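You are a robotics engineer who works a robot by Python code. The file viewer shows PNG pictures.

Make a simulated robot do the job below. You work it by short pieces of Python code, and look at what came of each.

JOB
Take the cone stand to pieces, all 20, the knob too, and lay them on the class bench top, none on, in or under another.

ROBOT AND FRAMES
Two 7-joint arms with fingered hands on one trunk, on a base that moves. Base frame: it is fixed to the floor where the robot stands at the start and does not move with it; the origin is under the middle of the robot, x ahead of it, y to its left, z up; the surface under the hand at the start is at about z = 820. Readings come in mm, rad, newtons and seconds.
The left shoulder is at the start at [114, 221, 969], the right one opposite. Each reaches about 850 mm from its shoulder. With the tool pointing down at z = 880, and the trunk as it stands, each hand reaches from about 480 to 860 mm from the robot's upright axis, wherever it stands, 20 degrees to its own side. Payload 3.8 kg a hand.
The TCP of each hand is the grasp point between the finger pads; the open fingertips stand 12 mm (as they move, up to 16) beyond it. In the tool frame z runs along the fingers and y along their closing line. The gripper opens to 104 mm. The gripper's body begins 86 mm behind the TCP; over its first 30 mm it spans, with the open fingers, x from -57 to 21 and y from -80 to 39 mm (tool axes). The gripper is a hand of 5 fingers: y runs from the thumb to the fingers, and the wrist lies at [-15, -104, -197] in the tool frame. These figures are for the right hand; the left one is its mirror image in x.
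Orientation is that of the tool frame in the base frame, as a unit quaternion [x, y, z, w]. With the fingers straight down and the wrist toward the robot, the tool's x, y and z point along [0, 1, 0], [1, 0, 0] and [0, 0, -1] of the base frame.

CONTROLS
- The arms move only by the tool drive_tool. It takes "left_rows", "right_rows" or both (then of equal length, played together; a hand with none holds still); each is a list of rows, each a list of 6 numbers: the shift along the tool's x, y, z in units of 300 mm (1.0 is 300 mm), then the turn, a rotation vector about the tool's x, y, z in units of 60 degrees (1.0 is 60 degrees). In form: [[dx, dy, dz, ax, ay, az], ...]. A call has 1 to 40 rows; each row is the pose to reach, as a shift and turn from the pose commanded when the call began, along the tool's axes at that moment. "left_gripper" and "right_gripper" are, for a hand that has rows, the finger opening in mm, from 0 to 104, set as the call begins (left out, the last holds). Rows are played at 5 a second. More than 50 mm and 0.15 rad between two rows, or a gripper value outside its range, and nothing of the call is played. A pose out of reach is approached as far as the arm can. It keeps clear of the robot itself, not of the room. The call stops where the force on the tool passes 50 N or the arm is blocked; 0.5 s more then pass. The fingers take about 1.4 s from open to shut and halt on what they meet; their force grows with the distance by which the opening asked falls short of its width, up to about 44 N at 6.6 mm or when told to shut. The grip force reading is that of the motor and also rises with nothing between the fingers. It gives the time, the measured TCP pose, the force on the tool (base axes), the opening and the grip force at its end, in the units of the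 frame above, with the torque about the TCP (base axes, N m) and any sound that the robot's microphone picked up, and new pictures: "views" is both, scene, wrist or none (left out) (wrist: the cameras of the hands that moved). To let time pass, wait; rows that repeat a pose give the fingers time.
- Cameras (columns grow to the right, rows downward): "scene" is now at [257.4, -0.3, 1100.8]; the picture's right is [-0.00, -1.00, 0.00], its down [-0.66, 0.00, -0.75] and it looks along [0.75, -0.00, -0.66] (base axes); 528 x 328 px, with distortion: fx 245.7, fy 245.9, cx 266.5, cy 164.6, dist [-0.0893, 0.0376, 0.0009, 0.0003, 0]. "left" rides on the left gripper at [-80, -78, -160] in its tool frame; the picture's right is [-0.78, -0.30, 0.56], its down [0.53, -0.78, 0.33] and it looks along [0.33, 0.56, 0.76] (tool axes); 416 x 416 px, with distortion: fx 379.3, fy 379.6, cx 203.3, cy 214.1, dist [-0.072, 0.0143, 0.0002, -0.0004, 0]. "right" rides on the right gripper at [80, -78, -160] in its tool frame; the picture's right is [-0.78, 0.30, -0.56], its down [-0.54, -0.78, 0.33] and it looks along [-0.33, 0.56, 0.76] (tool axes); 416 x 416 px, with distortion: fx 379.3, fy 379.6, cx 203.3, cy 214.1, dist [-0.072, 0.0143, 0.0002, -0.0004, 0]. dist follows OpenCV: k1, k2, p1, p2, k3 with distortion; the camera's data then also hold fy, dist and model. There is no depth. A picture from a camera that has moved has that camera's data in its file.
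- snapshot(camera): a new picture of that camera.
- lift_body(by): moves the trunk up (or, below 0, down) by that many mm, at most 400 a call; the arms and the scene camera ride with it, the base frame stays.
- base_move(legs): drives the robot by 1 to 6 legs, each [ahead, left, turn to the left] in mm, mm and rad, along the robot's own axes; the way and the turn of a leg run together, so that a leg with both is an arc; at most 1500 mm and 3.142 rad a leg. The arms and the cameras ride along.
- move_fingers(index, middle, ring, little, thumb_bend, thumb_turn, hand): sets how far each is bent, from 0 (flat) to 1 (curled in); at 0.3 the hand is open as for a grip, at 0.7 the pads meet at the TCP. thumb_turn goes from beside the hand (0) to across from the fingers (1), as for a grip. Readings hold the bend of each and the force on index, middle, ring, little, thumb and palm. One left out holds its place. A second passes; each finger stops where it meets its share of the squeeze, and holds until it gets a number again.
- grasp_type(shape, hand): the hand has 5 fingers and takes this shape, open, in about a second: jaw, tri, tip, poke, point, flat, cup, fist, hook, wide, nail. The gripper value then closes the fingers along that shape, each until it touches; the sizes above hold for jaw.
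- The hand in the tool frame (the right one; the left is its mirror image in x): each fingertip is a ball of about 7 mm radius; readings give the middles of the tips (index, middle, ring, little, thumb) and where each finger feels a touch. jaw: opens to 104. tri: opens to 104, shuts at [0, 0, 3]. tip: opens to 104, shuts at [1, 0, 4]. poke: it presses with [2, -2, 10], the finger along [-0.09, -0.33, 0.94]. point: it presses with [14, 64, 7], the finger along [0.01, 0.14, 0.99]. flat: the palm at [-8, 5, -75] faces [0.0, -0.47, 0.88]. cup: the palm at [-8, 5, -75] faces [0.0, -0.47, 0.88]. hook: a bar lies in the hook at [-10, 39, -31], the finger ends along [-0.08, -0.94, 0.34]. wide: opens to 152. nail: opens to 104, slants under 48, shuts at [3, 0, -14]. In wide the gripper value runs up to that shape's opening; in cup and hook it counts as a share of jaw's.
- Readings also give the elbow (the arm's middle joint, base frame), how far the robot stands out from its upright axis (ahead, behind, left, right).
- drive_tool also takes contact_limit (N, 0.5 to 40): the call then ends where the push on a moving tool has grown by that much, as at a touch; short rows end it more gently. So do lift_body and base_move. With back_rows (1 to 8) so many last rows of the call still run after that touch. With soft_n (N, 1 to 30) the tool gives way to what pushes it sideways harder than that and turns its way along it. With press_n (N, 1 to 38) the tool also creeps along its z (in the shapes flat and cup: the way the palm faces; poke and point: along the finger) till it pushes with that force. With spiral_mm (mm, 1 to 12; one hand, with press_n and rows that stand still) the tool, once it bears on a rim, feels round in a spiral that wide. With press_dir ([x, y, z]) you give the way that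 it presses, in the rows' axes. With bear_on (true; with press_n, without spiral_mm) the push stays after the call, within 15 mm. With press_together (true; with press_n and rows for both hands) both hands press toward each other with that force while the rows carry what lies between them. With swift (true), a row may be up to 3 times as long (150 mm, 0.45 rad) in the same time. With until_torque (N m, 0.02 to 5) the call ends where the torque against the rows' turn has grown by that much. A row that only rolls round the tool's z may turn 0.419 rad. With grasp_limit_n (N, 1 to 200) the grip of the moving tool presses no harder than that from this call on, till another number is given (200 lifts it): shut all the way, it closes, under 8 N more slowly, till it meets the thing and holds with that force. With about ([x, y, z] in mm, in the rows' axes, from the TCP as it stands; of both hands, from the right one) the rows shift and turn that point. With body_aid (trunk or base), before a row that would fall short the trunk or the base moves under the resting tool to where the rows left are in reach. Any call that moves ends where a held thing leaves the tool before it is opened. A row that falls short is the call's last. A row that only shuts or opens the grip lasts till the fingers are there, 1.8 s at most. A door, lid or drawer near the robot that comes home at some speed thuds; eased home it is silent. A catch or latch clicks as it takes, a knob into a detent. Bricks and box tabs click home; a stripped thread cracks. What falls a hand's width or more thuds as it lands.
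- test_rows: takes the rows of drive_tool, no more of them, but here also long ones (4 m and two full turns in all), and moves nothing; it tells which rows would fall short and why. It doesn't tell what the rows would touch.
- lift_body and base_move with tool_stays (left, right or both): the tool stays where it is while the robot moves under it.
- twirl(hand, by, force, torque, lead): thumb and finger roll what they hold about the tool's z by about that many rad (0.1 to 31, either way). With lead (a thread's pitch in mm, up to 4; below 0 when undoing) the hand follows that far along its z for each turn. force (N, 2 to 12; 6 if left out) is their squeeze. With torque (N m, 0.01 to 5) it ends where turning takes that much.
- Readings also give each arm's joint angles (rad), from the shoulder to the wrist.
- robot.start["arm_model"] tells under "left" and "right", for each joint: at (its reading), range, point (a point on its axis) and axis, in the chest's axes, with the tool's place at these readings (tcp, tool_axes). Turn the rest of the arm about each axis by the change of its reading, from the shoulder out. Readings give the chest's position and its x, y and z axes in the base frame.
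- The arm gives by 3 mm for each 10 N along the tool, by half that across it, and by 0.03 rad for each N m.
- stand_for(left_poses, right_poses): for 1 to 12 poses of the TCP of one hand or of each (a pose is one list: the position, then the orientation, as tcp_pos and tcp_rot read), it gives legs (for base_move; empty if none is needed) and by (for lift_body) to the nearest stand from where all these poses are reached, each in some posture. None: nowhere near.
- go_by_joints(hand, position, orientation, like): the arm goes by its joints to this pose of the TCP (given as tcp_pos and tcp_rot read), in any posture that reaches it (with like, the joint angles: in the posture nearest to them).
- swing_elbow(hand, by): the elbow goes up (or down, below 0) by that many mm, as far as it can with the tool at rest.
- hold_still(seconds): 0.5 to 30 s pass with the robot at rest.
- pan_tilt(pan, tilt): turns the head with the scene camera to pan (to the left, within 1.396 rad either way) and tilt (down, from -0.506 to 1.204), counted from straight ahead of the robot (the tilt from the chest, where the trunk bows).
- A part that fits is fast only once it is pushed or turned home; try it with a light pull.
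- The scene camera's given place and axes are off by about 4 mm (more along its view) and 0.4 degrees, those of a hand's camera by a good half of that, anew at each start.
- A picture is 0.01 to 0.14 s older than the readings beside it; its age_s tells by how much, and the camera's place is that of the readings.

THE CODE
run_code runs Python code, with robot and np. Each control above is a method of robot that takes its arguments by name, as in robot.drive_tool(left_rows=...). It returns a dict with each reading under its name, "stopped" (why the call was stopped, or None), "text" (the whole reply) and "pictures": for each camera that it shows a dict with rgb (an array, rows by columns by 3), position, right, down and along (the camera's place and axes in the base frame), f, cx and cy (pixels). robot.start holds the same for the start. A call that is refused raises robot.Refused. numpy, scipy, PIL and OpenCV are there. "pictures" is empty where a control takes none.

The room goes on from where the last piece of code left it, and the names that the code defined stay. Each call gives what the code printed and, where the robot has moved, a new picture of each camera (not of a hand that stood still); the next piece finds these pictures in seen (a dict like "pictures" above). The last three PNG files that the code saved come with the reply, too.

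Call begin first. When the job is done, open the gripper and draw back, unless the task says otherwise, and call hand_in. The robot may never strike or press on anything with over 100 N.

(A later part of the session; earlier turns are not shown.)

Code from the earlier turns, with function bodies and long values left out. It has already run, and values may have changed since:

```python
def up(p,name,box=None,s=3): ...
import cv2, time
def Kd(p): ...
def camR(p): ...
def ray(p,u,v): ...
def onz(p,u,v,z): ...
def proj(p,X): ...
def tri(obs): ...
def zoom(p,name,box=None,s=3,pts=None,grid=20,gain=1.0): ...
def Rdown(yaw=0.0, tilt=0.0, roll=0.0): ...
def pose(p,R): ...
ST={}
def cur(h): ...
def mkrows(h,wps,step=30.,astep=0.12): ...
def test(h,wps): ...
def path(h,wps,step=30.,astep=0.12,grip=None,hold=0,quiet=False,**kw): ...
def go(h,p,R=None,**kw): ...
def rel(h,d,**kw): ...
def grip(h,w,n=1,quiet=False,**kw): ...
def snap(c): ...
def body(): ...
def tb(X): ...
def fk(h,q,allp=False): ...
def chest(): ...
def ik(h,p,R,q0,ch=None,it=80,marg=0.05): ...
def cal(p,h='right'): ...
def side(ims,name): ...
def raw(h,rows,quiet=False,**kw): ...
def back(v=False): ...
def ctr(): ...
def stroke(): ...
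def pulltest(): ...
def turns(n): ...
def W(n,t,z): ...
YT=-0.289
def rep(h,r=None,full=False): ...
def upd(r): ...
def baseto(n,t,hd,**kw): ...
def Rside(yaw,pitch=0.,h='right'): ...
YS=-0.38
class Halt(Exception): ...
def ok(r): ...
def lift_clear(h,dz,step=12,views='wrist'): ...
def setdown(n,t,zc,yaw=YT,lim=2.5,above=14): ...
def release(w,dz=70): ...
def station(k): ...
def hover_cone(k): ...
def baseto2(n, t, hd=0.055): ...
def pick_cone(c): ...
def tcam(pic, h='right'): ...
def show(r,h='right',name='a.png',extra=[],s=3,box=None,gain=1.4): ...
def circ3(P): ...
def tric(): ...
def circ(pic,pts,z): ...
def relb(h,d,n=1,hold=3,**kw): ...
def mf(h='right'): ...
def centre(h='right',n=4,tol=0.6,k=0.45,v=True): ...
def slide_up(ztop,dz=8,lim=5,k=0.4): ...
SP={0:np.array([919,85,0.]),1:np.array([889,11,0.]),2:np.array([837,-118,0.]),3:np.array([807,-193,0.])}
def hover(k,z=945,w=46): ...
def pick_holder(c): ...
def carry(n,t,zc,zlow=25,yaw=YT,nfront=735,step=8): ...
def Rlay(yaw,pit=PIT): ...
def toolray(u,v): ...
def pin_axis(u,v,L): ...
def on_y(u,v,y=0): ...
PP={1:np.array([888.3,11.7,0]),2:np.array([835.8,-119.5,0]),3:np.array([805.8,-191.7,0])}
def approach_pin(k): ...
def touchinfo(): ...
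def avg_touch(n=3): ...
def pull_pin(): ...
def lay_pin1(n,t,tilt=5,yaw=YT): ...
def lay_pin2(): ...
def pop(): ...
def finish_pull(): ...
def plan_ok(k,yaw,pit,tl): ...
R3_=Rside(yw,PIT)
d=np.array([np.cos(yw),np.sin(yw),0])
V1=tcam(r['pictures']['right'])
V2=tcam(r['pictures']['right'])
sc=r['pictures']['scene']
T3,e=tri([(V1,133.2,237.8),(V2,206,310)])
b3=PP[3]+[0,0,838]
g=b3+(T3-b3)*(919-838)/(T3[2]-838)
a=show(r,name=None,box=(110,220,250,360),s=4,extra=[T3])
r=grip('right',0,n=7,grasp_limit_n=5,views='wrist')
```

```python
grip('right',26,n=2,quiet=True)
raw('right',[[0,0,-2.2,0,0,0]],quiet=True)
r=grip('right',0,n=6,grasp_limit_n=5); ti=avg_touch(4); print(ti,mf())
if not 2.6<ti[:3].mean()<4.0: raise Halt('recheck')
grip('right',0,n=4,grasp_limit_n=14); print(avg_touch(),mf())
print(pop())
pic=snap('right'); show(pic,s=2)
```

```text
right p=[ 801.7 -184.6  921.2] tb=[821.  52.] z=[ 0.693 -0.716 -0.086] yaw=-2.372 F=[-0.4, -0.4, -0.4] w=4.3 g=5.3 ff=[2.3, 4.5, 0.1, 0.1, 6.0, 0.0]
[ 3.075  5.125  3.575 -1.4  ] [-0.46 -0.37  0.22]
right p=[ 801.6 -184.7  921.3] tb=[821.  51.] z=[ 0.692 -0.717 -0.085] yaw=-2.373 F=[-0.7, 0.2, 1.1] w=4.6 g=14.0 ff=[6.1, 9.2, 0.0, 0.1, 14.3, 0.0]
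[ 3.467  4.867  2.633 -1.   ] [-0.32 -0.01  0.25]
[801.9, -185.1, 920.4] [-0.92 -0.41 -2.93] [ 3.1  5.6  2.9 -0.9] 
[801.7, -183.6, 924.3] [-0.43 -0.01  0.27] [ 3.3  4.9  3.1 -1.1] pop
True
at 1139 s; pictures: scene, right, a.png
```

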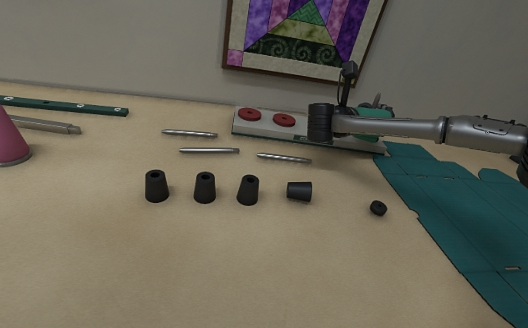

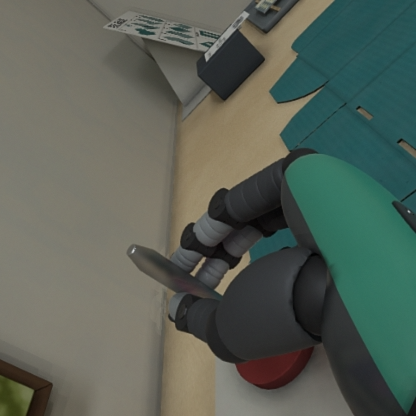

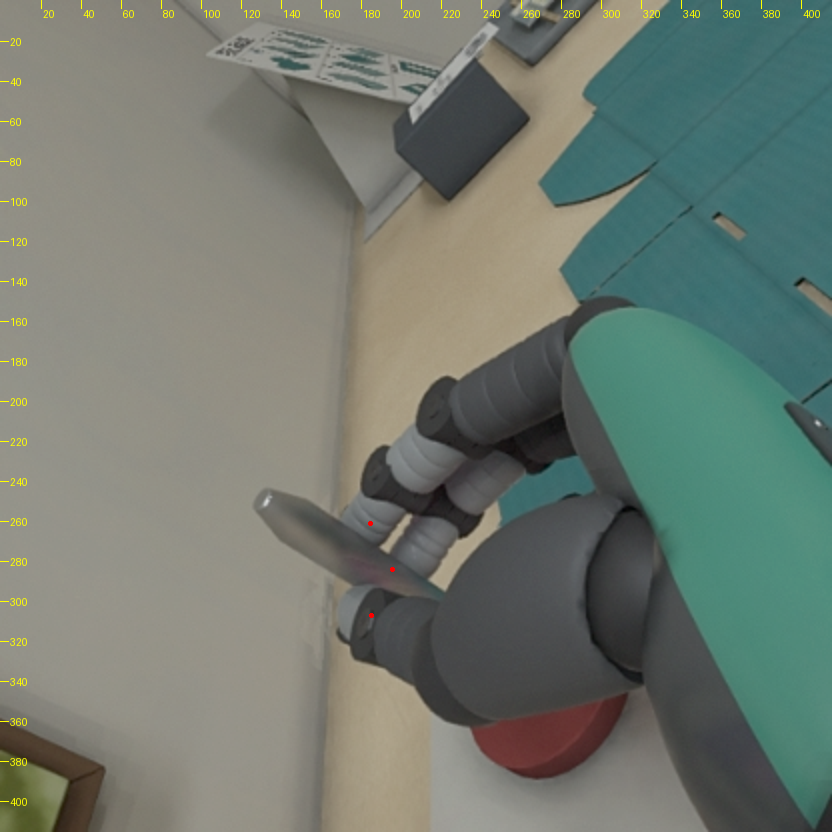

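```python
r=finish_pull(); show(r,name='b.png',s=1.5)
ti=touchinfo()
if ti is None or ti[:3].min()<0: raise Halt('tilted')
Rl=Rlay(YT,np.radians(8))
print(test('right',[(W(785,105,960),None),(W(715,190,895),Rl),(W(678,205,852),None),(W(678,205,830),None)])['text'].split('\n')[0])
ok(go('right',W(785,105,960),None,step=8,quiet=True))
ok(go('right',W(715,190,895),Rl,step=8,astep=0.06,quiet=True))
r=ok(go('right',W(678,205,852),Rl,step=8,views='both')); print(touchinfo())
side([show(r,name=None,s=1.5),zoom(r['pictures']['scene'],None,box=(200,100,420,230),s=4,gain=1.5)],'a.png')
```

```text
[800.7, -184.8, 930.7] [ 0.12  0.07 -0.32] 4.7 12.1  
[800.6, -183.3, 938.4] [ 0.06 -0.27 -0.5 ] 4.7 12.4  
[799.7, -183.6, 945.7] [ 0.09 -0.2  -0.43] 4.7 12.0  
right p=[ 801.1 -185.6  961. ] tb=[821.  50.] z=[ 0.693 -0.716 -0.086] yaw=-2.372 F=[-0.2, 0.2, 0.0] w=4.7 g=11.4 ff=[5.6, 7.4, 0.0, 0.1, 13.2, 0.0]
[ 1.5  4.9  2.3 -1.1]
every row is in reach
Traceback (most recent call last):
  File "code105", line 8, in <module>
    ok(go('right',W(715,190,895),Rl,step=8,astep=0.06,quiet=True))
       ~~^^^^^^^^^^^^^^^^^^^^^^^^^^^^^^^^^^^^^^^^^^^^^^^^^^^^^^^^
  File "code6", line 42, in go
    def go(h,p,R=None,**kw): return path(h,[(p,R)],**kw)
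                                    ~~~~^^^^^^^^^^^^^^^^
  File "code6", line 36, in path
    assert len(rows)<=40,len(rows)
           ^^^^^^^^^^^^^
AssertionError: 41
at 1147 s; pictures: scene, right, b.png
```

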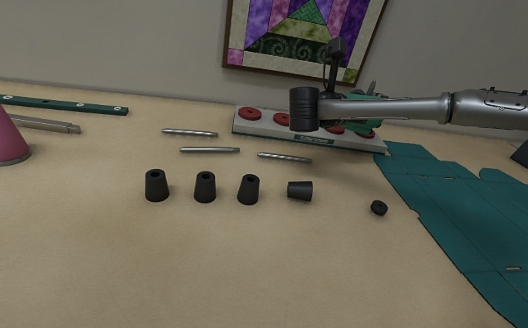

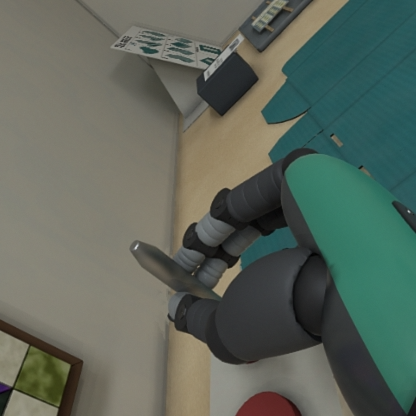

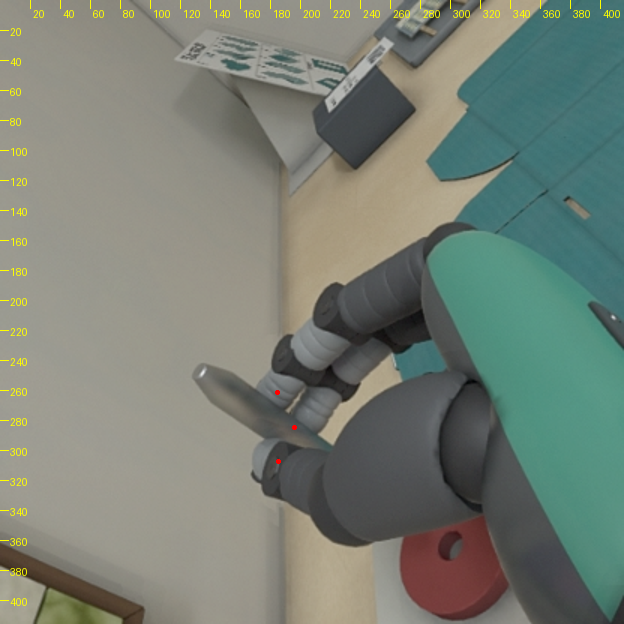

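```python
ok(go('right',W(715,190,895),Rl,step=8,astep=0.065,quiet=True))
r=ok(go('right',W(678,205,852),Rl,step=8,views='both')); print(touchinfo())
side([show(r,name=None,s=1.5),zoom(r['pictures']['scene'],None,box=(200,100,420,230),s=4,gain=1.5)],'a.png')
```

```text
right p=[708.7   4.3 851.3] tb=[678. 206.] z=[-0.047 -0.134 -0.99 ] yaw=-0.295 F=[0.3, -1.2, 0.3] w=5.4 g=12.1 ff=[5.1, 6.9, 0.0, 0.1, 12.2, 0.0]
[ 1.8  5.3  3.4 -1.3]
at 1157 s; pictures: scene, right, a.png
```

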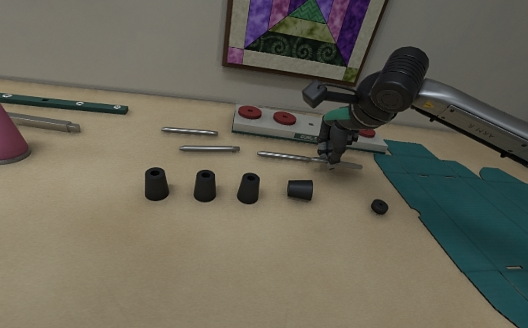

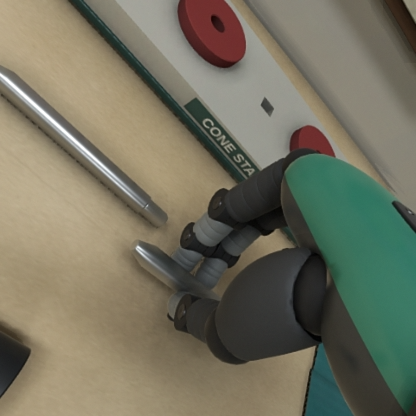

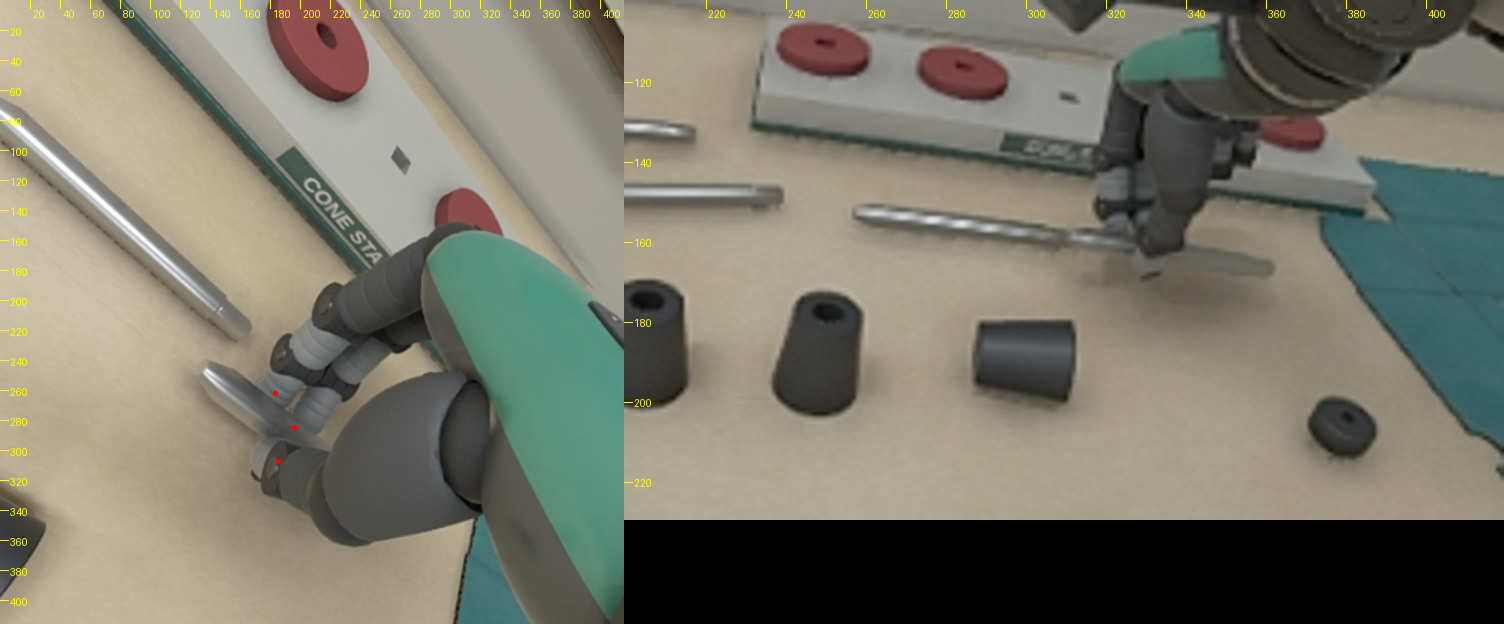

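```python
ok(go('right',W(666,200,852),None,step=5,quiet=True))
lay_pin2()
ok(go('right',W(680,200,900),Rdown(YS),quiet=True))
r=ok(go('right',SP[0]+[0,0,895],Rdown(YS),grip=76,views='both')); rep('right',full=True)
H=tcam(r['pictures']['right']); zoom(H,'a.png',box=(90,220,250,380),s=6,gain=1.4,grid=10,pts=[SP[0]+[0,0,855]])
```

```text
right p=[696.2   1.1 833.3] tb=[667. 199.] z=[-0.044 -0.135 -0.99 ] yaw=-0.292 F=[0.3, 0.3, 0.7] w=4.8 g=11.6 ff=[7.2, 7.3, 0.0, 0.1, 13.0, 0.1] STOPPED: stopped in row 15 (right hand): the force on the tool changed by as much as was asked; the commanded pose now 
right p=[917.7  85.1 894.2] tb=[855. 343.] z=[-0.004 -0.001 -1.   ] yaw=-0.377 F=[0.1, -0.1, 0.0] w=77.4 g=0.0 ff=[0.0, 0.1, 0.0, 0.1, 0.0, 0.0]
right p=[917.7  85.1 894.2] tb=[855. 343.] z=[-0.004 -0.001 -1.   ] yaw=-0.377 F=[0.1, -0.1, 0.0] w=77.4 g=0.0 ff=[0.0, 0.1, 0.0, 0.1, 0.0, 0.0]
   q [2.41, 0.726, -1.939, 1.21, -1.738, 1.225, -2.222] elbow [514.0, -10.8, 1060.7] T [-0.01, -0.04, 0.02] tips [[9.4, 45.0, 4.0], [-8.5, 45.2, 4.1], [-25.5, -7.4, -54.7], [-36.4, -9.3, -62.3], [0.5, -46.4, 2.2]] touch None
at 1174 s; pictures: scene, right, b.png, a.png
```

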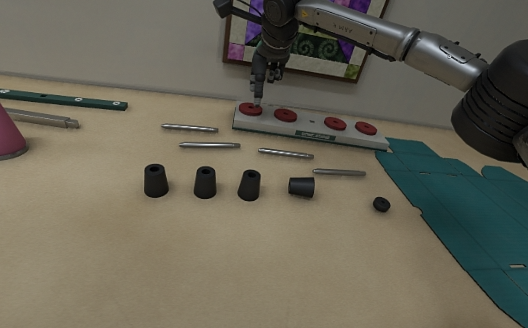

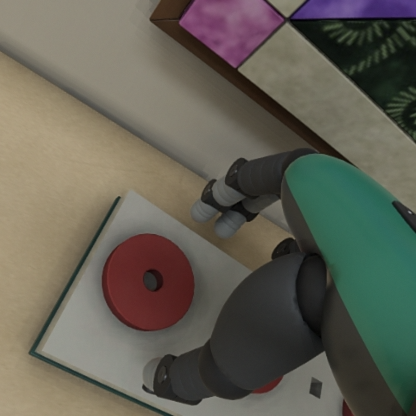

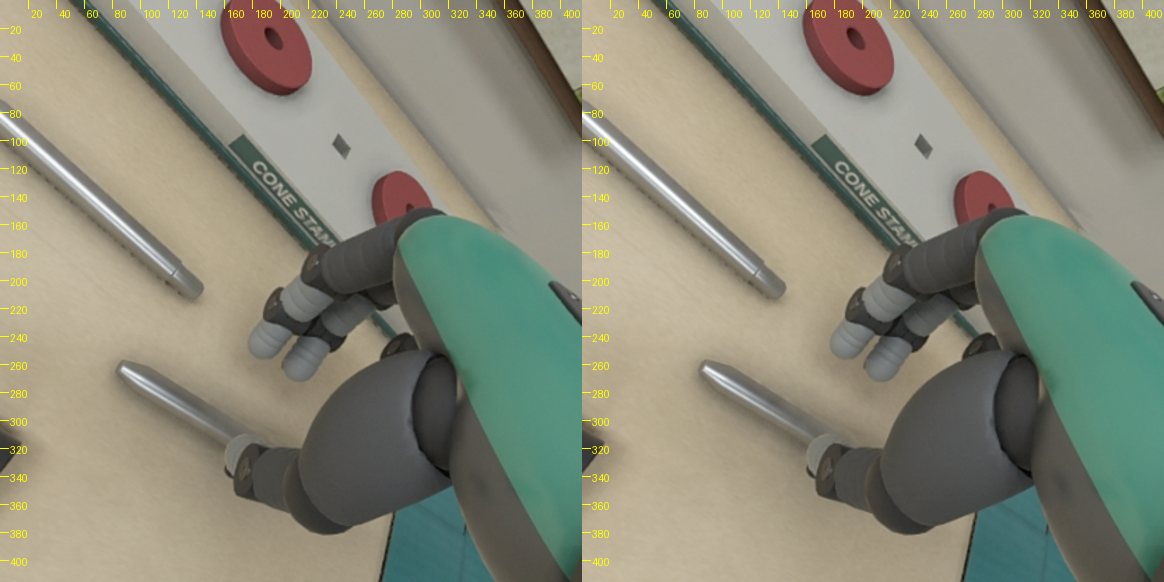

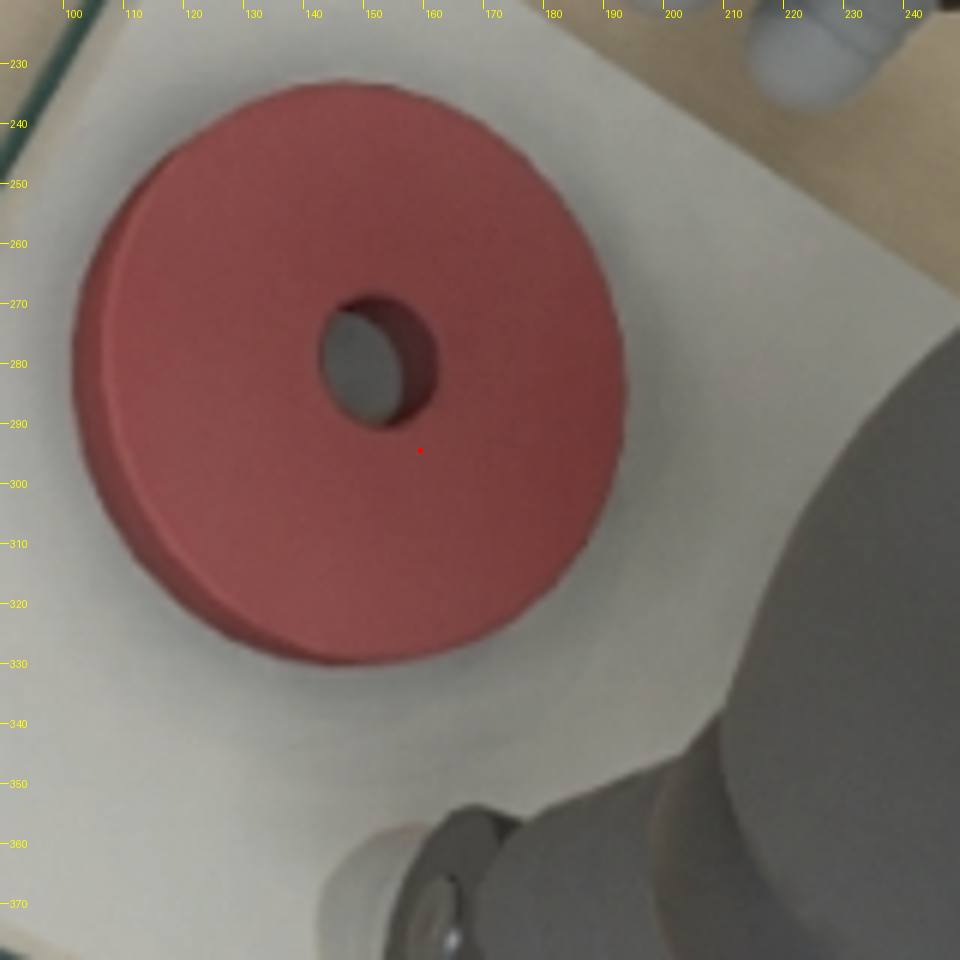

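```python
def find_pad(H,guess,z=855.5):
    rgb=H['rgb'].astype(float); m=((rgb[...,0]>1.45*rgb[...,1])&(rgb[...,0]>1.4*rgb[...,2])&(rgb[...,0]>35)).astype(np.uint8)
    n,lab,st,cen=cv2.connectedComponentsWithStats(m); q=proj(H,guess)[0]
    i=min([i for i in range(1,n) if st[i,4]>500],key=lambda i:np.linalg.norm(cen[i]-q))
    cs,_=cv2.findContours((lab==i).astype(np.uint8),cv2.RETR_EXTERNAL,cv2.CHAIN_APPROX_NONE); c=max(cs,key=len)[:,0,:]
    # silhouette of a 10 mm thick disc: fit on its mid plane
    C,rad=circ(H,c[::3].astype(float),z-5); return C,rad
print(find_pad(H,SP[0]+[0,0,855]),onz(H,152.5,279.7,855.5))
ok(rel('right',[0,0,20],quiet=True))
baseto(56,500,0.055)
r=ok(go('right',SP[0]+[5,4,895],Rdown(YS),views='both')); H=tcam(r['pictures']['right'])
C,rad=find_pad(H,SP[0]+[0,0,855]); print(C,rad); zoom(H,'a.png',box=(90,220,250,380),s=5,gain=1.4,grid=10,pts=[C+[0,0,5]])
SPOT=[(680,605,YT+0.1),(775,612,YT+0.2),(860,555,YT+0.3),(860,470,YT+0.1)]
for n,t,yw in SPOT: print(test('right',[(W(860,480,865),Rdown(YT+0.1)),(W(n,t,865),Rdown(yw)),(W(n,t,828),None),(W(n,t,880),None)])['text'].split('\n')[0])
for k,yw in ((2,YS-0.1),(3,YS-0.25)): print(test('right',[(SP[k]+[0,0,895],Rdown(yw)),(SP[k]+[0,0,855],None)])['text'].split('\n')[0])
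```

```text
(array([927.839,  88.899, 850.5  ]), np.float64(29.777950102404613)) [927.11   90.278 855.5  ]
base [ 53. 500.] 0.033 None
right p=[923.3  89.  895.6] tb=[860. 348.] z=[-0.002 -0.001 -1.   ] yaw=-0.384 F=[0.0, 0.0, 0.9] w=77.4 g=0.0 ff=[0.0, 0.0, 0.0, 0.1, 0.1, 0.0]
[927.47   89.578 850.5  ] 29.65867842103933
every row is in reach
every row is in reach
every row is in reach
every row is in reach
every row is in reach
every row is in reach
at 1177 s; pictures: scene, right, left, a.png
```

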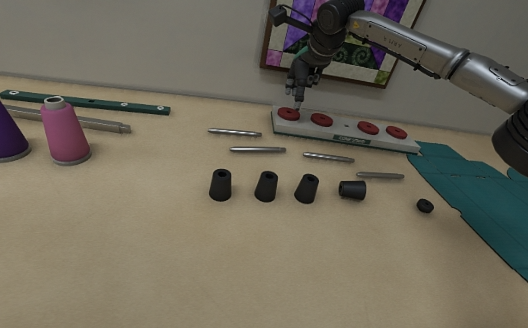

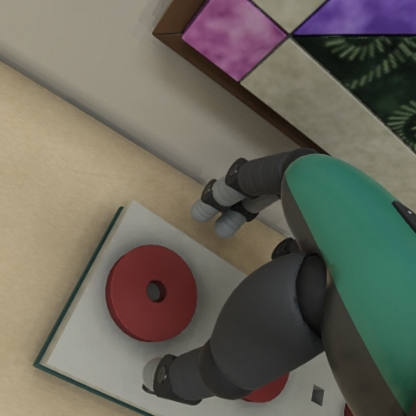

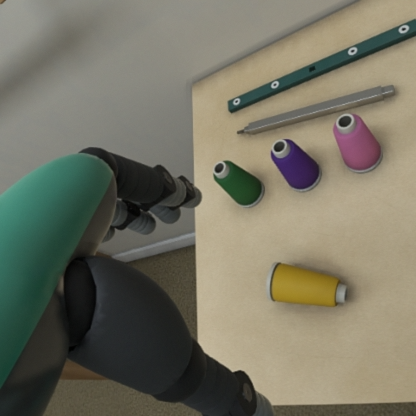

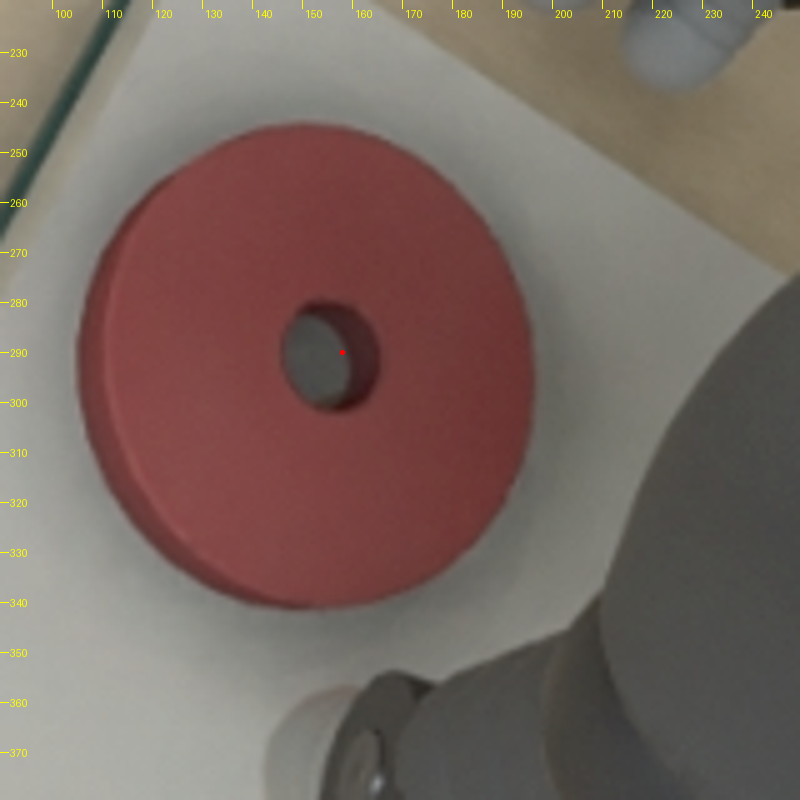

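```python
def pad_centre(H,guess):
    C,rad=find_pad(H,guess); v=np.array(H['position'])-C; v[2]=0; return C+1.2*v/np.linalg.norm(v),rad
def grab_pad(C,yw):
    ok(go('right',[C[0],C[1],868],Rdown(yw),step=6,grip=70,contact_limit=3,quiet=True))
    r=rel('right',[0,0,-16],step=1.2,contact_limit=2.2)
    if not r['stopped']: raise Halt('no contact')
    relb('right',[0,0,0.3],hold=1)
    grip('right',0,n=6,grasp_limit_n=6); w=ST['right_width']; print(tric(),ST['right_touch'],mf())
    if not 48<w<60: raise Halt('width')
    r=grip('right',w-5,n=4,grasp_limit_n=14)
    z0=cur('right')[0][2]
    r=ok(relb('right',[0,0,8],n=4,hold=3,views='both')); rep('right'); print(ST['right_touch'])
    return z0,r
C,rad=pad_centre(H,SP[0]+[0,0,855])
z0,r=grab_pad(C,YS)
side([show(r,name=None,box=(110,200,270,380),s=4),zoom(r['pictures']['scene'],None,box=(260,80,340,140),s=9,gain=1.5)],'a.png')
```

```text
right p=[926.2  91.5 859.2] tb=[862. 352.] z=[-0.002 -0.004 -1.   ] yaw=-0.374 F=[0.8, -0.4, 0.2] w=70.9 g=0.1 ff=[0.1, 0.0, 0.0, 0.1, 0.0, 0.0] STOPPED: stopped in row 11 (right hand): the force on the tool changed by as much as was asked; the commanded pose now 
right p=[927.2  90.2 859.1] tb=[863. 351.] z=[-0.002 -0.004 -1.   ] yaw=-0.374 F=[-0.5, -1.6, 1.4] w=51.3 g=5.7 ff=[4.0, 2.8, 0.1, 0.0, 5.6, 0.0]
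[-1.1 -1.7 34.7] [[9.2, 27.9, 6.2], [-8.1, 27.6, 3.8], None, None, [-1.4, -30.2, 2.9]] [ 0.11 -0.03  0.86]
right p=[927.2  90.4 859.3] tb=[863. 351.] z=[-0.002 -0.004 -1.   ] yaw=-0.374 F=[0.4, 0.0, 0.8] w=48.1 g=12.4 ff=[7.7, 6.2, 0.1, 0.1, 13.0, 0.0]
right p=[926.3  91.2 867.2] tb=[862. 351.] z=[-0.003 -0.002 -1.   ] yaw=-0.374 F=[-0.4, 1.1, 0.7] w=48.5 g=13.7 ff=[7.3, 6.8, 0.0, 0.0, 13.9, 0.0]
[[7.6, 25.3, 3.8], [-8.1, 25.3, 3.6], None, None, [-1.0, -30.2, 2.9]]
at 1187 s; pictures: scene, right, a.png
```

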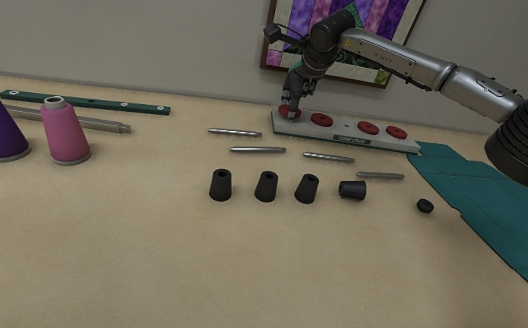

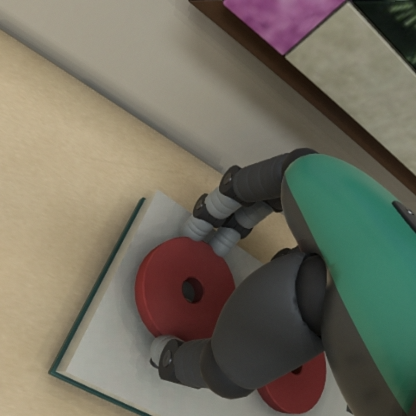

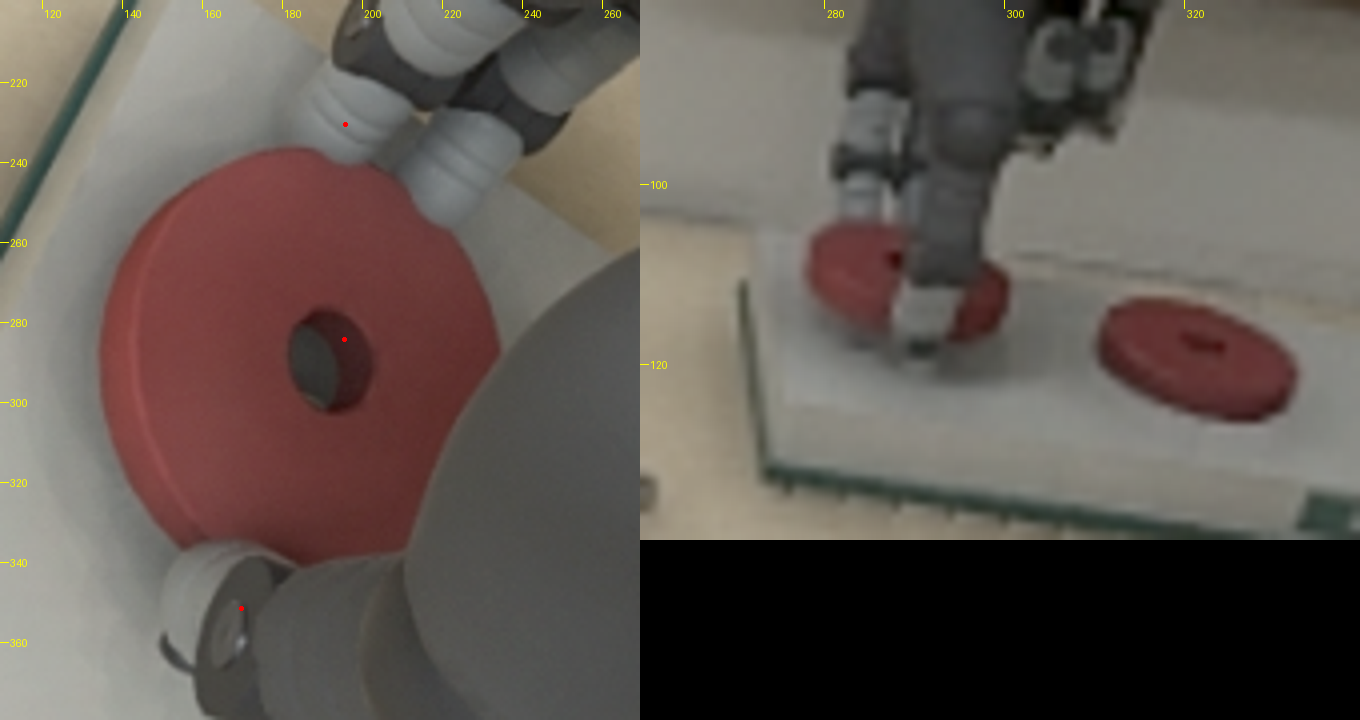

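```python
t0=time.time()
def place_pad(i,via=[]):
    n,t,yw=SPOT[i]; p=cur('right')[0]
    q=W(862,465,p[2]); d=np.linalg.norm(q-p)
    ok(go('right',q,Rdown(YT+0.1),step=max(8,d/39),quiet=True))
    wps=[(W(862,468,848),None)]+[(W(a,b,848),Rdown(yw)) for a,b in via]+[(W(n,t,846),Rdown(yw))]
    ok(path('right',wps,step=9,quiet=True))
    r=rel('right',[0,0,-20],step=1.3,contact_limit=2.2)
    if not r['stopped']: raise Halt('no contact')
    if 'left the tool' in r['stopped']: raise Halt('lost')
    grip('right',64,n=3,quiet=True)
    r=lift_clear('right',45,step=8); return zoom(r['pictures']['right'],None,s=1.4,gain=1.3)
def hover_pad(k,yw):
    ok(go('right',W(850,400,895),Rdown(YT),quiet=True,grip=72))
    r=ok(go('right',SP[k]+[0,0,895],Rdown(yw),views='both')); H=tcam(r['pictures']['right'])
    C,rad=pad_centre(H,SP[k]+[0,0,855]); print(C,rad); return C,zoom(H,None,box=(90,220,250,380),s=3.6,gain=1.4,grid=10,pts=[C+[0,0,5]])
a=place_pad(0,via=[(845,590),(790,605)])
C,b=hover_pad(1,YS); side([a,b],'a.png'); print(time.time()-t0)
```

```text
right p=[822.7 384.1 831. ] tb=[679. 603.] z=[ 0.003  0.003 -1.   ] yaw=-0.184 F=[-0.2, -0.2, 1.4] w=48.7 g=14.0 ff=[7.9, 7.8, 0.0, 0.0, 13.8, 0.1] STOPPED: stopped in row 15 (right hand): the force on the tool changed by as much as was asked; the commanded pose now 
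right p=[891.3   8.9 896. ] tb=[852. 263.] z=[-0.001 -0.003 -1.   ] yaw=-0.383 F=[0.4, 0.2, 0.9] w=72.6 g=0.0 ff=[0.0, 0.0, 0.1, 0.0, 0.0, 0.1]
[890.61   11.151 850.5  ] 29.69072874835217
33.28126883506775
at 1209 s; pictures: scene, right, a.png
```

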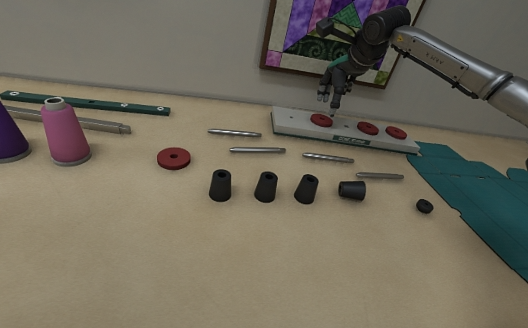

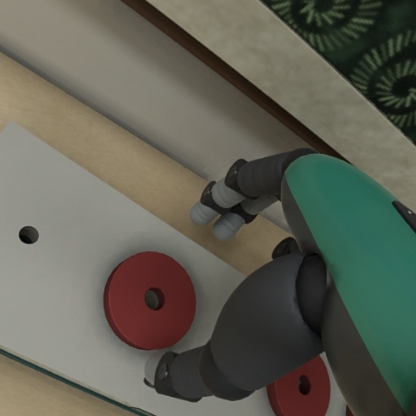

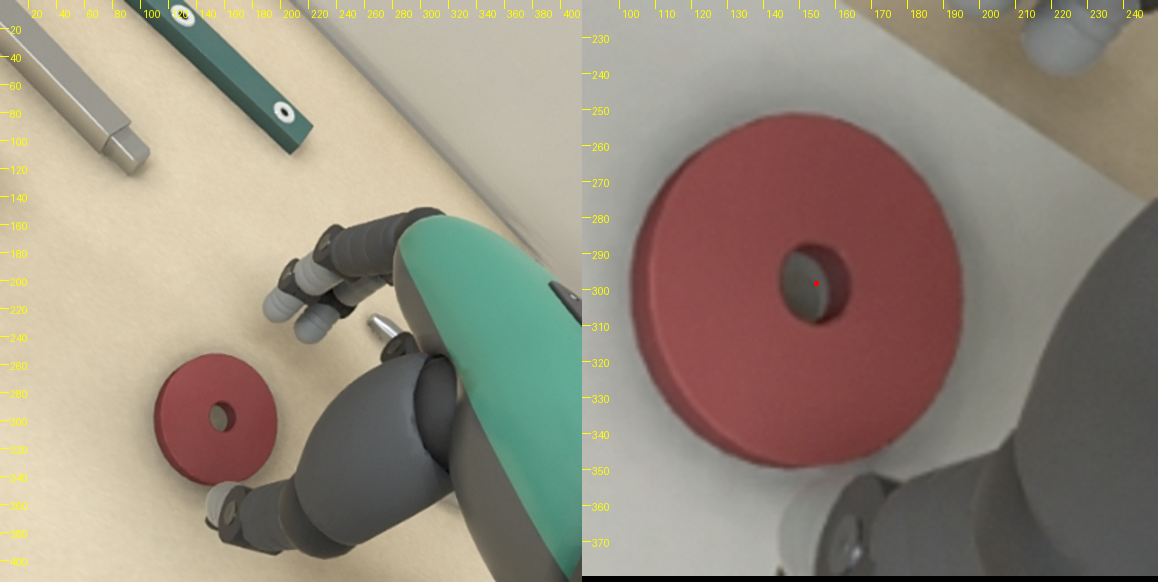

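```python
z0,r=grab_pad(C,YS); c0=show(r,name=None,box=(110,200,270,380),s=3.2)
a=place_pad(1,via=[(845,590)])
C,b=hover_pad(2,YS-0.1); side([c0,a,b],'a.png')
```

```text
right p=[890.1  12.6 859.1] tb=[850. 266.] z=[ 0.003 -0.001 -1.   ] yaw=-0.383 F=[-0.5, -0.4, 0.6] w=70.8 g=0.0 ff=[0.1, 2.0, 0.1, 0.0, 0.0, 0.0] STOPPED: stopped in row 11 (right hand): the force on the tool changed by as much as was asked; the commanded pose now 
right p=[890.3  12.6 859.1] tb=[850. 266.] z=[ 0.002  0.001 -1.   ] yaw=-0.383 F=[-0.5, -0.6, 0.8] w=50.7 g=5.8 ff=[2.9, 3.6, 0.0, 0.0, 5.6, 0.1]
[-1.2 -0.6 33.9] [[8.7, 26.5, 4.7], [-8.4, 27.9, 4.6], None, None, [-0.9, -29.5, 3.5]] [-0.07 -0.14  1.18]
right p=[890.3  12.6 859.4] tb=[850. 266.] z=[ 0.003 -0.001 -1.   ] yaw=-0.383 F=[-0.3, 0.0, 1.2] w=48.5 g=14.0 ff=[6.9, 8.3, 0.0, 0.0, 13.8, 0.0]
right p=[888.5  13.8 868.2] tb=[848. 266.] z=[ 0.002  0.001 -1.   ] yaw=-0.383 F=[-0.1, 0.1, 0.6] w=48.4 g=13.7 ff=[7.0, 6.9, 0.1, 0.0, 13.8, 0.0]
[[8.1, 25.6, 3.7], [-8.3, 26.4, 3.4], None, None, [-1.2, -30.2, 3.1]]
right p=[919.5 364.8 831.6] tb=[777. 612.] z=[ 0.  0. -1.] yaw=-0.092 F=[-0.2, -0.1, 2.1] w=48.3 g=13.9 ff=[7.2, 8.8, 0.1, 0.0, 14.2, 0.0] STOPPED: stopped in row 14 (right hand): the force on the tool changed by as much as was asked; the commanded pose now 
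right p=[ 836.7 -117.7  894.9] tb=[836. 126.] z=[ 0.002 -0.003 -1.   ] yaw=-0.477 F=[0.2, -0.1, 0.7] w=71.6 g=0.1 ff=[0.0, 0.0, 0.0, 0.1, 0.0, 0.1]
[ 839.157 -109.799  850.5  ] 29.526643704397962
at 1241 s; pictures: scene, right, a.png
```

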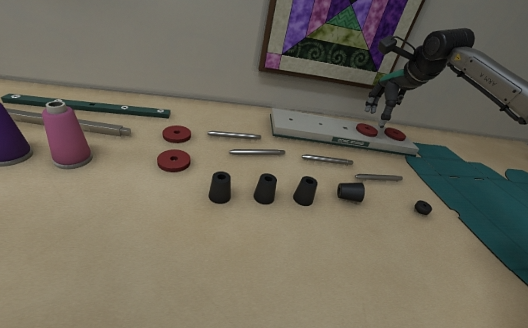

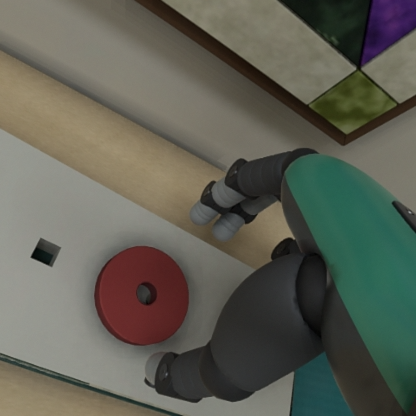

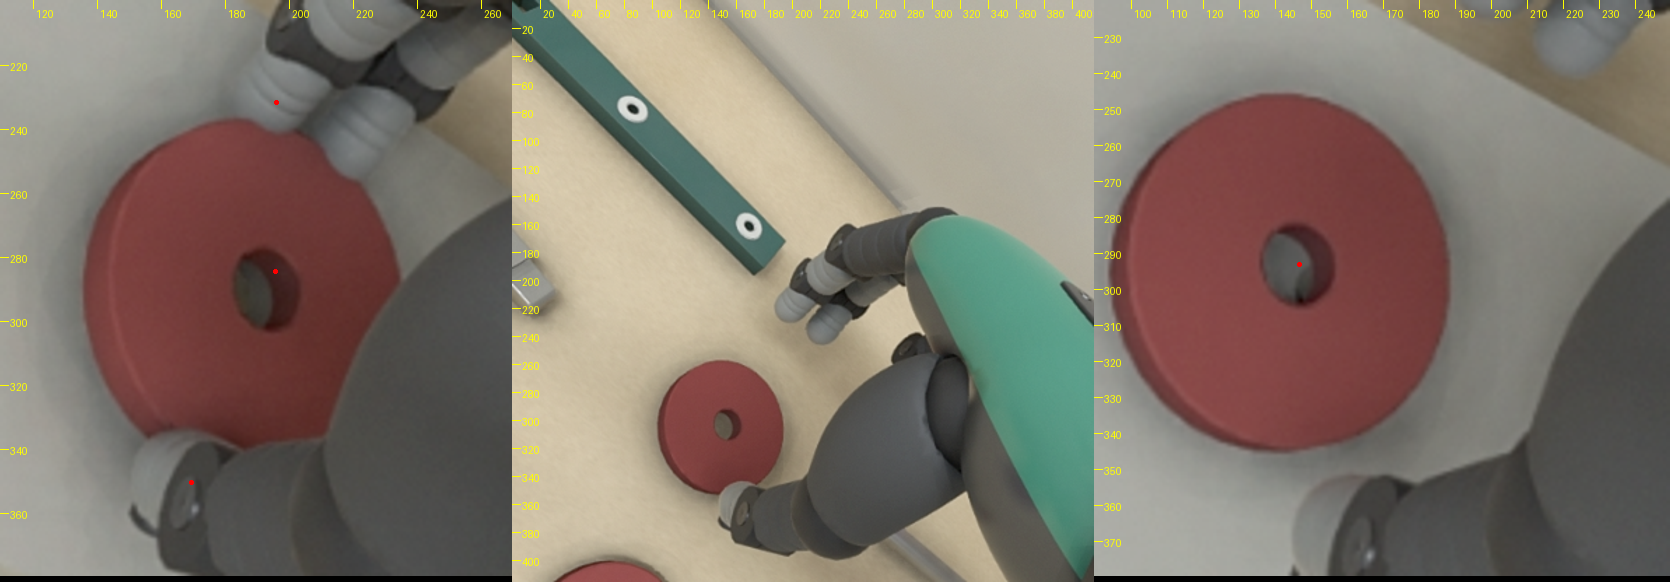

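```python
z0,r=grab_pad(C,YS-0.1); c0=show(r,name=None,box=(110,200,270,380),s=3.2)
a=place_pad(2)
C,b=hover_pad(3,YS-0.25); side([c0,a,b],'a.png')
```

```text
right p=[ 840.2 -109.2  858.5] tb=[837. 135.] z=[ 0.003 -0.005 -1.   ] yaw=-0.484 F=[-0.1, -0.1, 2.9] w=70.8 g=0.1 ff=[0.0, 2.1, 0.1, 0.0, 0.0, 0.0] STOPPED: stopped in row 14 (right hand): the force on the tool changed by as much as was asked; the commanded pose now 
right p=[ 839.3 -109.8  858.6] tb=[836. 134.] z=[ 0.    -0.004 -1.   ] yaw=-0.484 F=[0.2, 0.2, 0.3] w=51.8 g=6.1 ff=[3.2, 2.9, 0.0, 0.1, 5.9, 0.1]
[-1.5 -0.7 34.6] [[7.9, 27.7, 5.1], [-7.8, 27.8, 3.7], None, None, [-0.1, -28.9, 4.0]] [ 0.03 -0.04  0.73]
right p=[ 839.3 -109.7  858.5] tb=[836. 134.] z=[ 0.001 -0.002 -1.   ] yaw=-0.484 F=[0.1, -1.2, 0.7] w=49.5 g=13.8 ff=[7.2, 7.8, 0.0, 0.0, 14.9, 0.1]
right p=[ 839.1 -109.4  867.4] tb=[836. 134.] z=[-0.001 -0.003 -1.   ] yaw=-0.484 F=[0.0, -0.3, 0.4] w=49.5 g=14.3 ff=[6.9, 7.6, 0.0, 0.0, 14.4, 0.1]
[[7.2, 27.3, 4.1], [-8.3, 28.7, 3.8], None, None, [-0.1, -29.1, 3.5]]
right p=[981.2 286.9 831.4] tb=[859. 555.] z=[ 0.001  0.001 -1.   ] yaw=0.017 F=[-1.2, 0.0, 0.8] w=48.9 g=13.1 ff=[6.4, 8.0, 0.0, 0.0, 14.0, 0.0] STOPPED: stopped in row 14 (right hand): the force on the tool changed by as much as was asked; the commanded pose now 
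right p=[ 807.  -190.8  896.3] tb=[828.  47.] z=[-0.002  0.004 -1.   ] yaw=-0.630 F=[-0.1, 0.9, 0.4] w=71.7 g=0.1 ff=[0.1, 0.0, 0.1, 0.1, 0.0, 0.1]
[ 809.439 -193.68   850.5  ] 29.80048769776642
at 1274 s; pictures: scene, right, a.png
```

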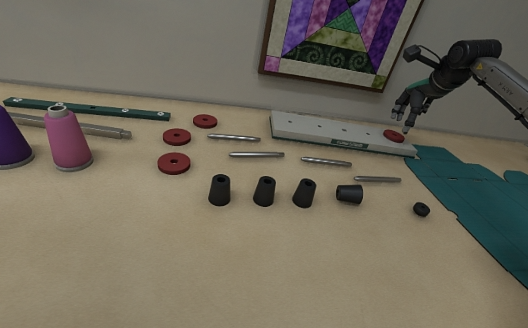

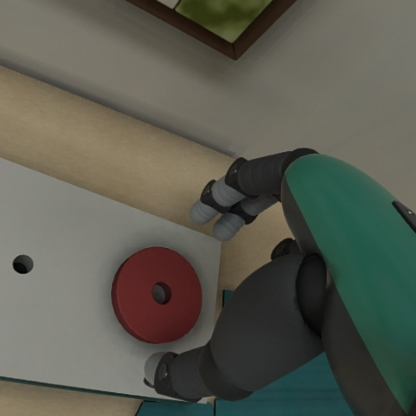

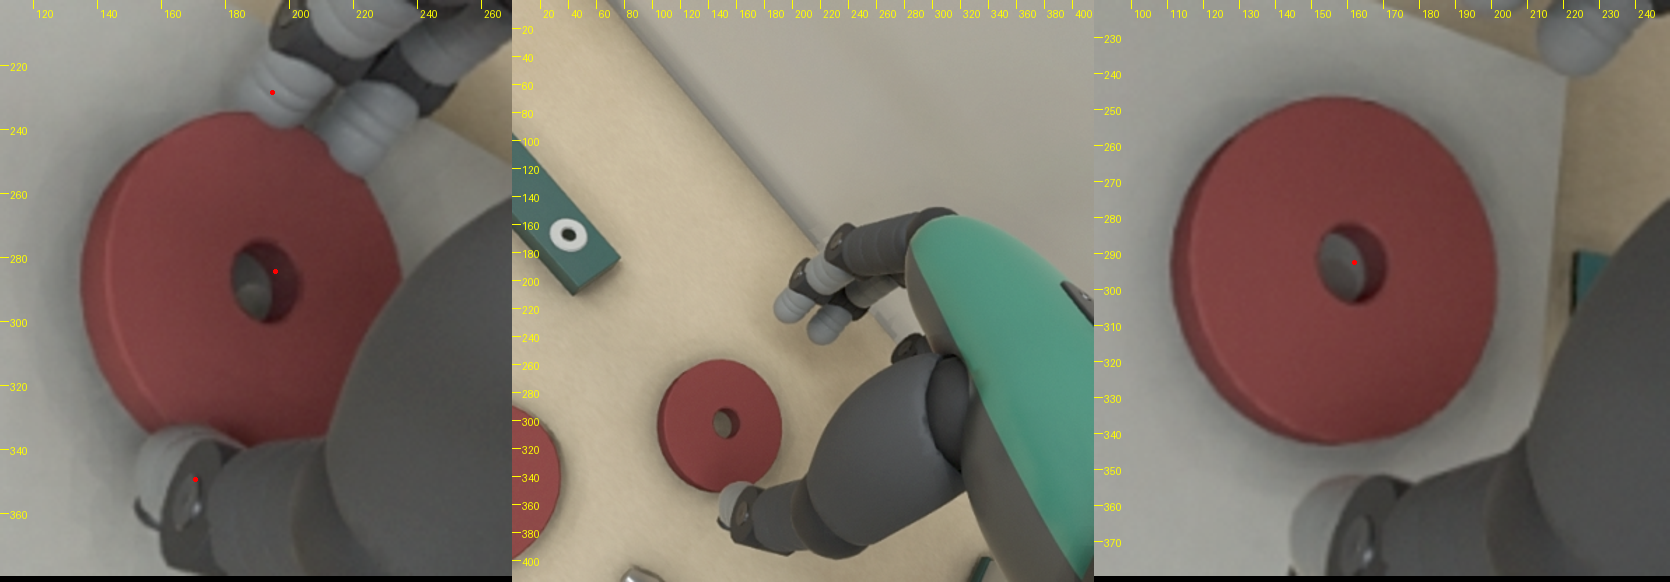

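```python
z0,r=grab_pad(C,YS-0.25); c0=show(r,name=None,box=(110,200,270,380),s=3.2)
SPOT[3]=(862,474,YT+0.1)
a=place_pad(3); side([c0,a],'a.png')
ok(go('right',W(840,400,900),Rdown(YT),quiet=True))
r=ok(go('right',W(790,20,880),Rdown(YS-0.2),views='both')); H=tcam(r['pictures']['right']); zoom(H,'b.png',s=3,gain=1.6)
```

```text
right p=[ 809.7 -193.8  859. ] tb=[831.  45.] z=[-0.004 -0.009 -1.   ] yaw=-0.633 F=[1.3, -0.9, 1.6] w=70.1 g=0.0 ff=[0.0, 1.1, 0.0, 0.0, 0.0, 0.1] STOPPED: stopped in row 11 (right hand): the force on the tool changed by as much as was asked; the commanded pose now 
right p=[ 810.  -193.8  859.5] tb=[832.  45.] z=[-0.005 -0.007 -1.   ] yaw=-0.633 F=[-0.6, 0.3, -0.2] w=51.1 g=5.9 ff=[2.7, 2.8, 0.0, 0.0, 5.6, 0.0]
[-3.6 -0.6 34.2] [[7.2, 27.2, 4.1], [-6.0, 27.5, 4.2], None, None, [0.7, -29.0, 2.2]] [-0.06 -0.28  0.12]
right p=[ 810.  -193.8  859.5] tb=[832.  45.] z=[-0.005 -0.007 -1.   ] yaw=-0.633 F=[0.0, -0.1, 0.4] w=49.3 g=13.8 ff=[6.7, 7.1, 0.0, 0.1, 13.8, 0.0]
right p=[ 810.3 -193.1  867.8] tb=[832.  46.] z=[-0.005 -0.007 -1.   ] yaw=-0.633 F=[-0.6, 0.9, -0.1] w=49.0 g=13.3 ff=[6.4, 6.4, 0.0, 0.1, 13.8, 0.0]
[[7.3, 26.1, 4.8], [-8.2, 27.6, 4.0], None, None, [0.0, -28.5, 3.7]]
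right p=[961.3 209.2 831.6] tb=[862. 475.] z=[-0.001  0.004 -1.   ] yaw=-0.181 F=[-0.8, 0.1, 1.2] w=48.6 g=13.5 ff=[6.8, 8.4, 0.0, 0.1, 14.4, 0.0] STOPPED: stopped in row 13 (right hand): the force on the tool changed by as much as was asked; the commanded pose now 
right p=[ 763.9 -204.9  882.2] tb=[791.  21.] z=[-0.008  0.002 -1.   ] yaw=-0.581 F=[-1.2, -0.3, 0.7] w=64.4 g=0.0 ff=[0.0, 0.0, 0.1, 0.0, 0.0, 0.0]
at 1303 s; pictures: scene, right, a.png, b.png
```

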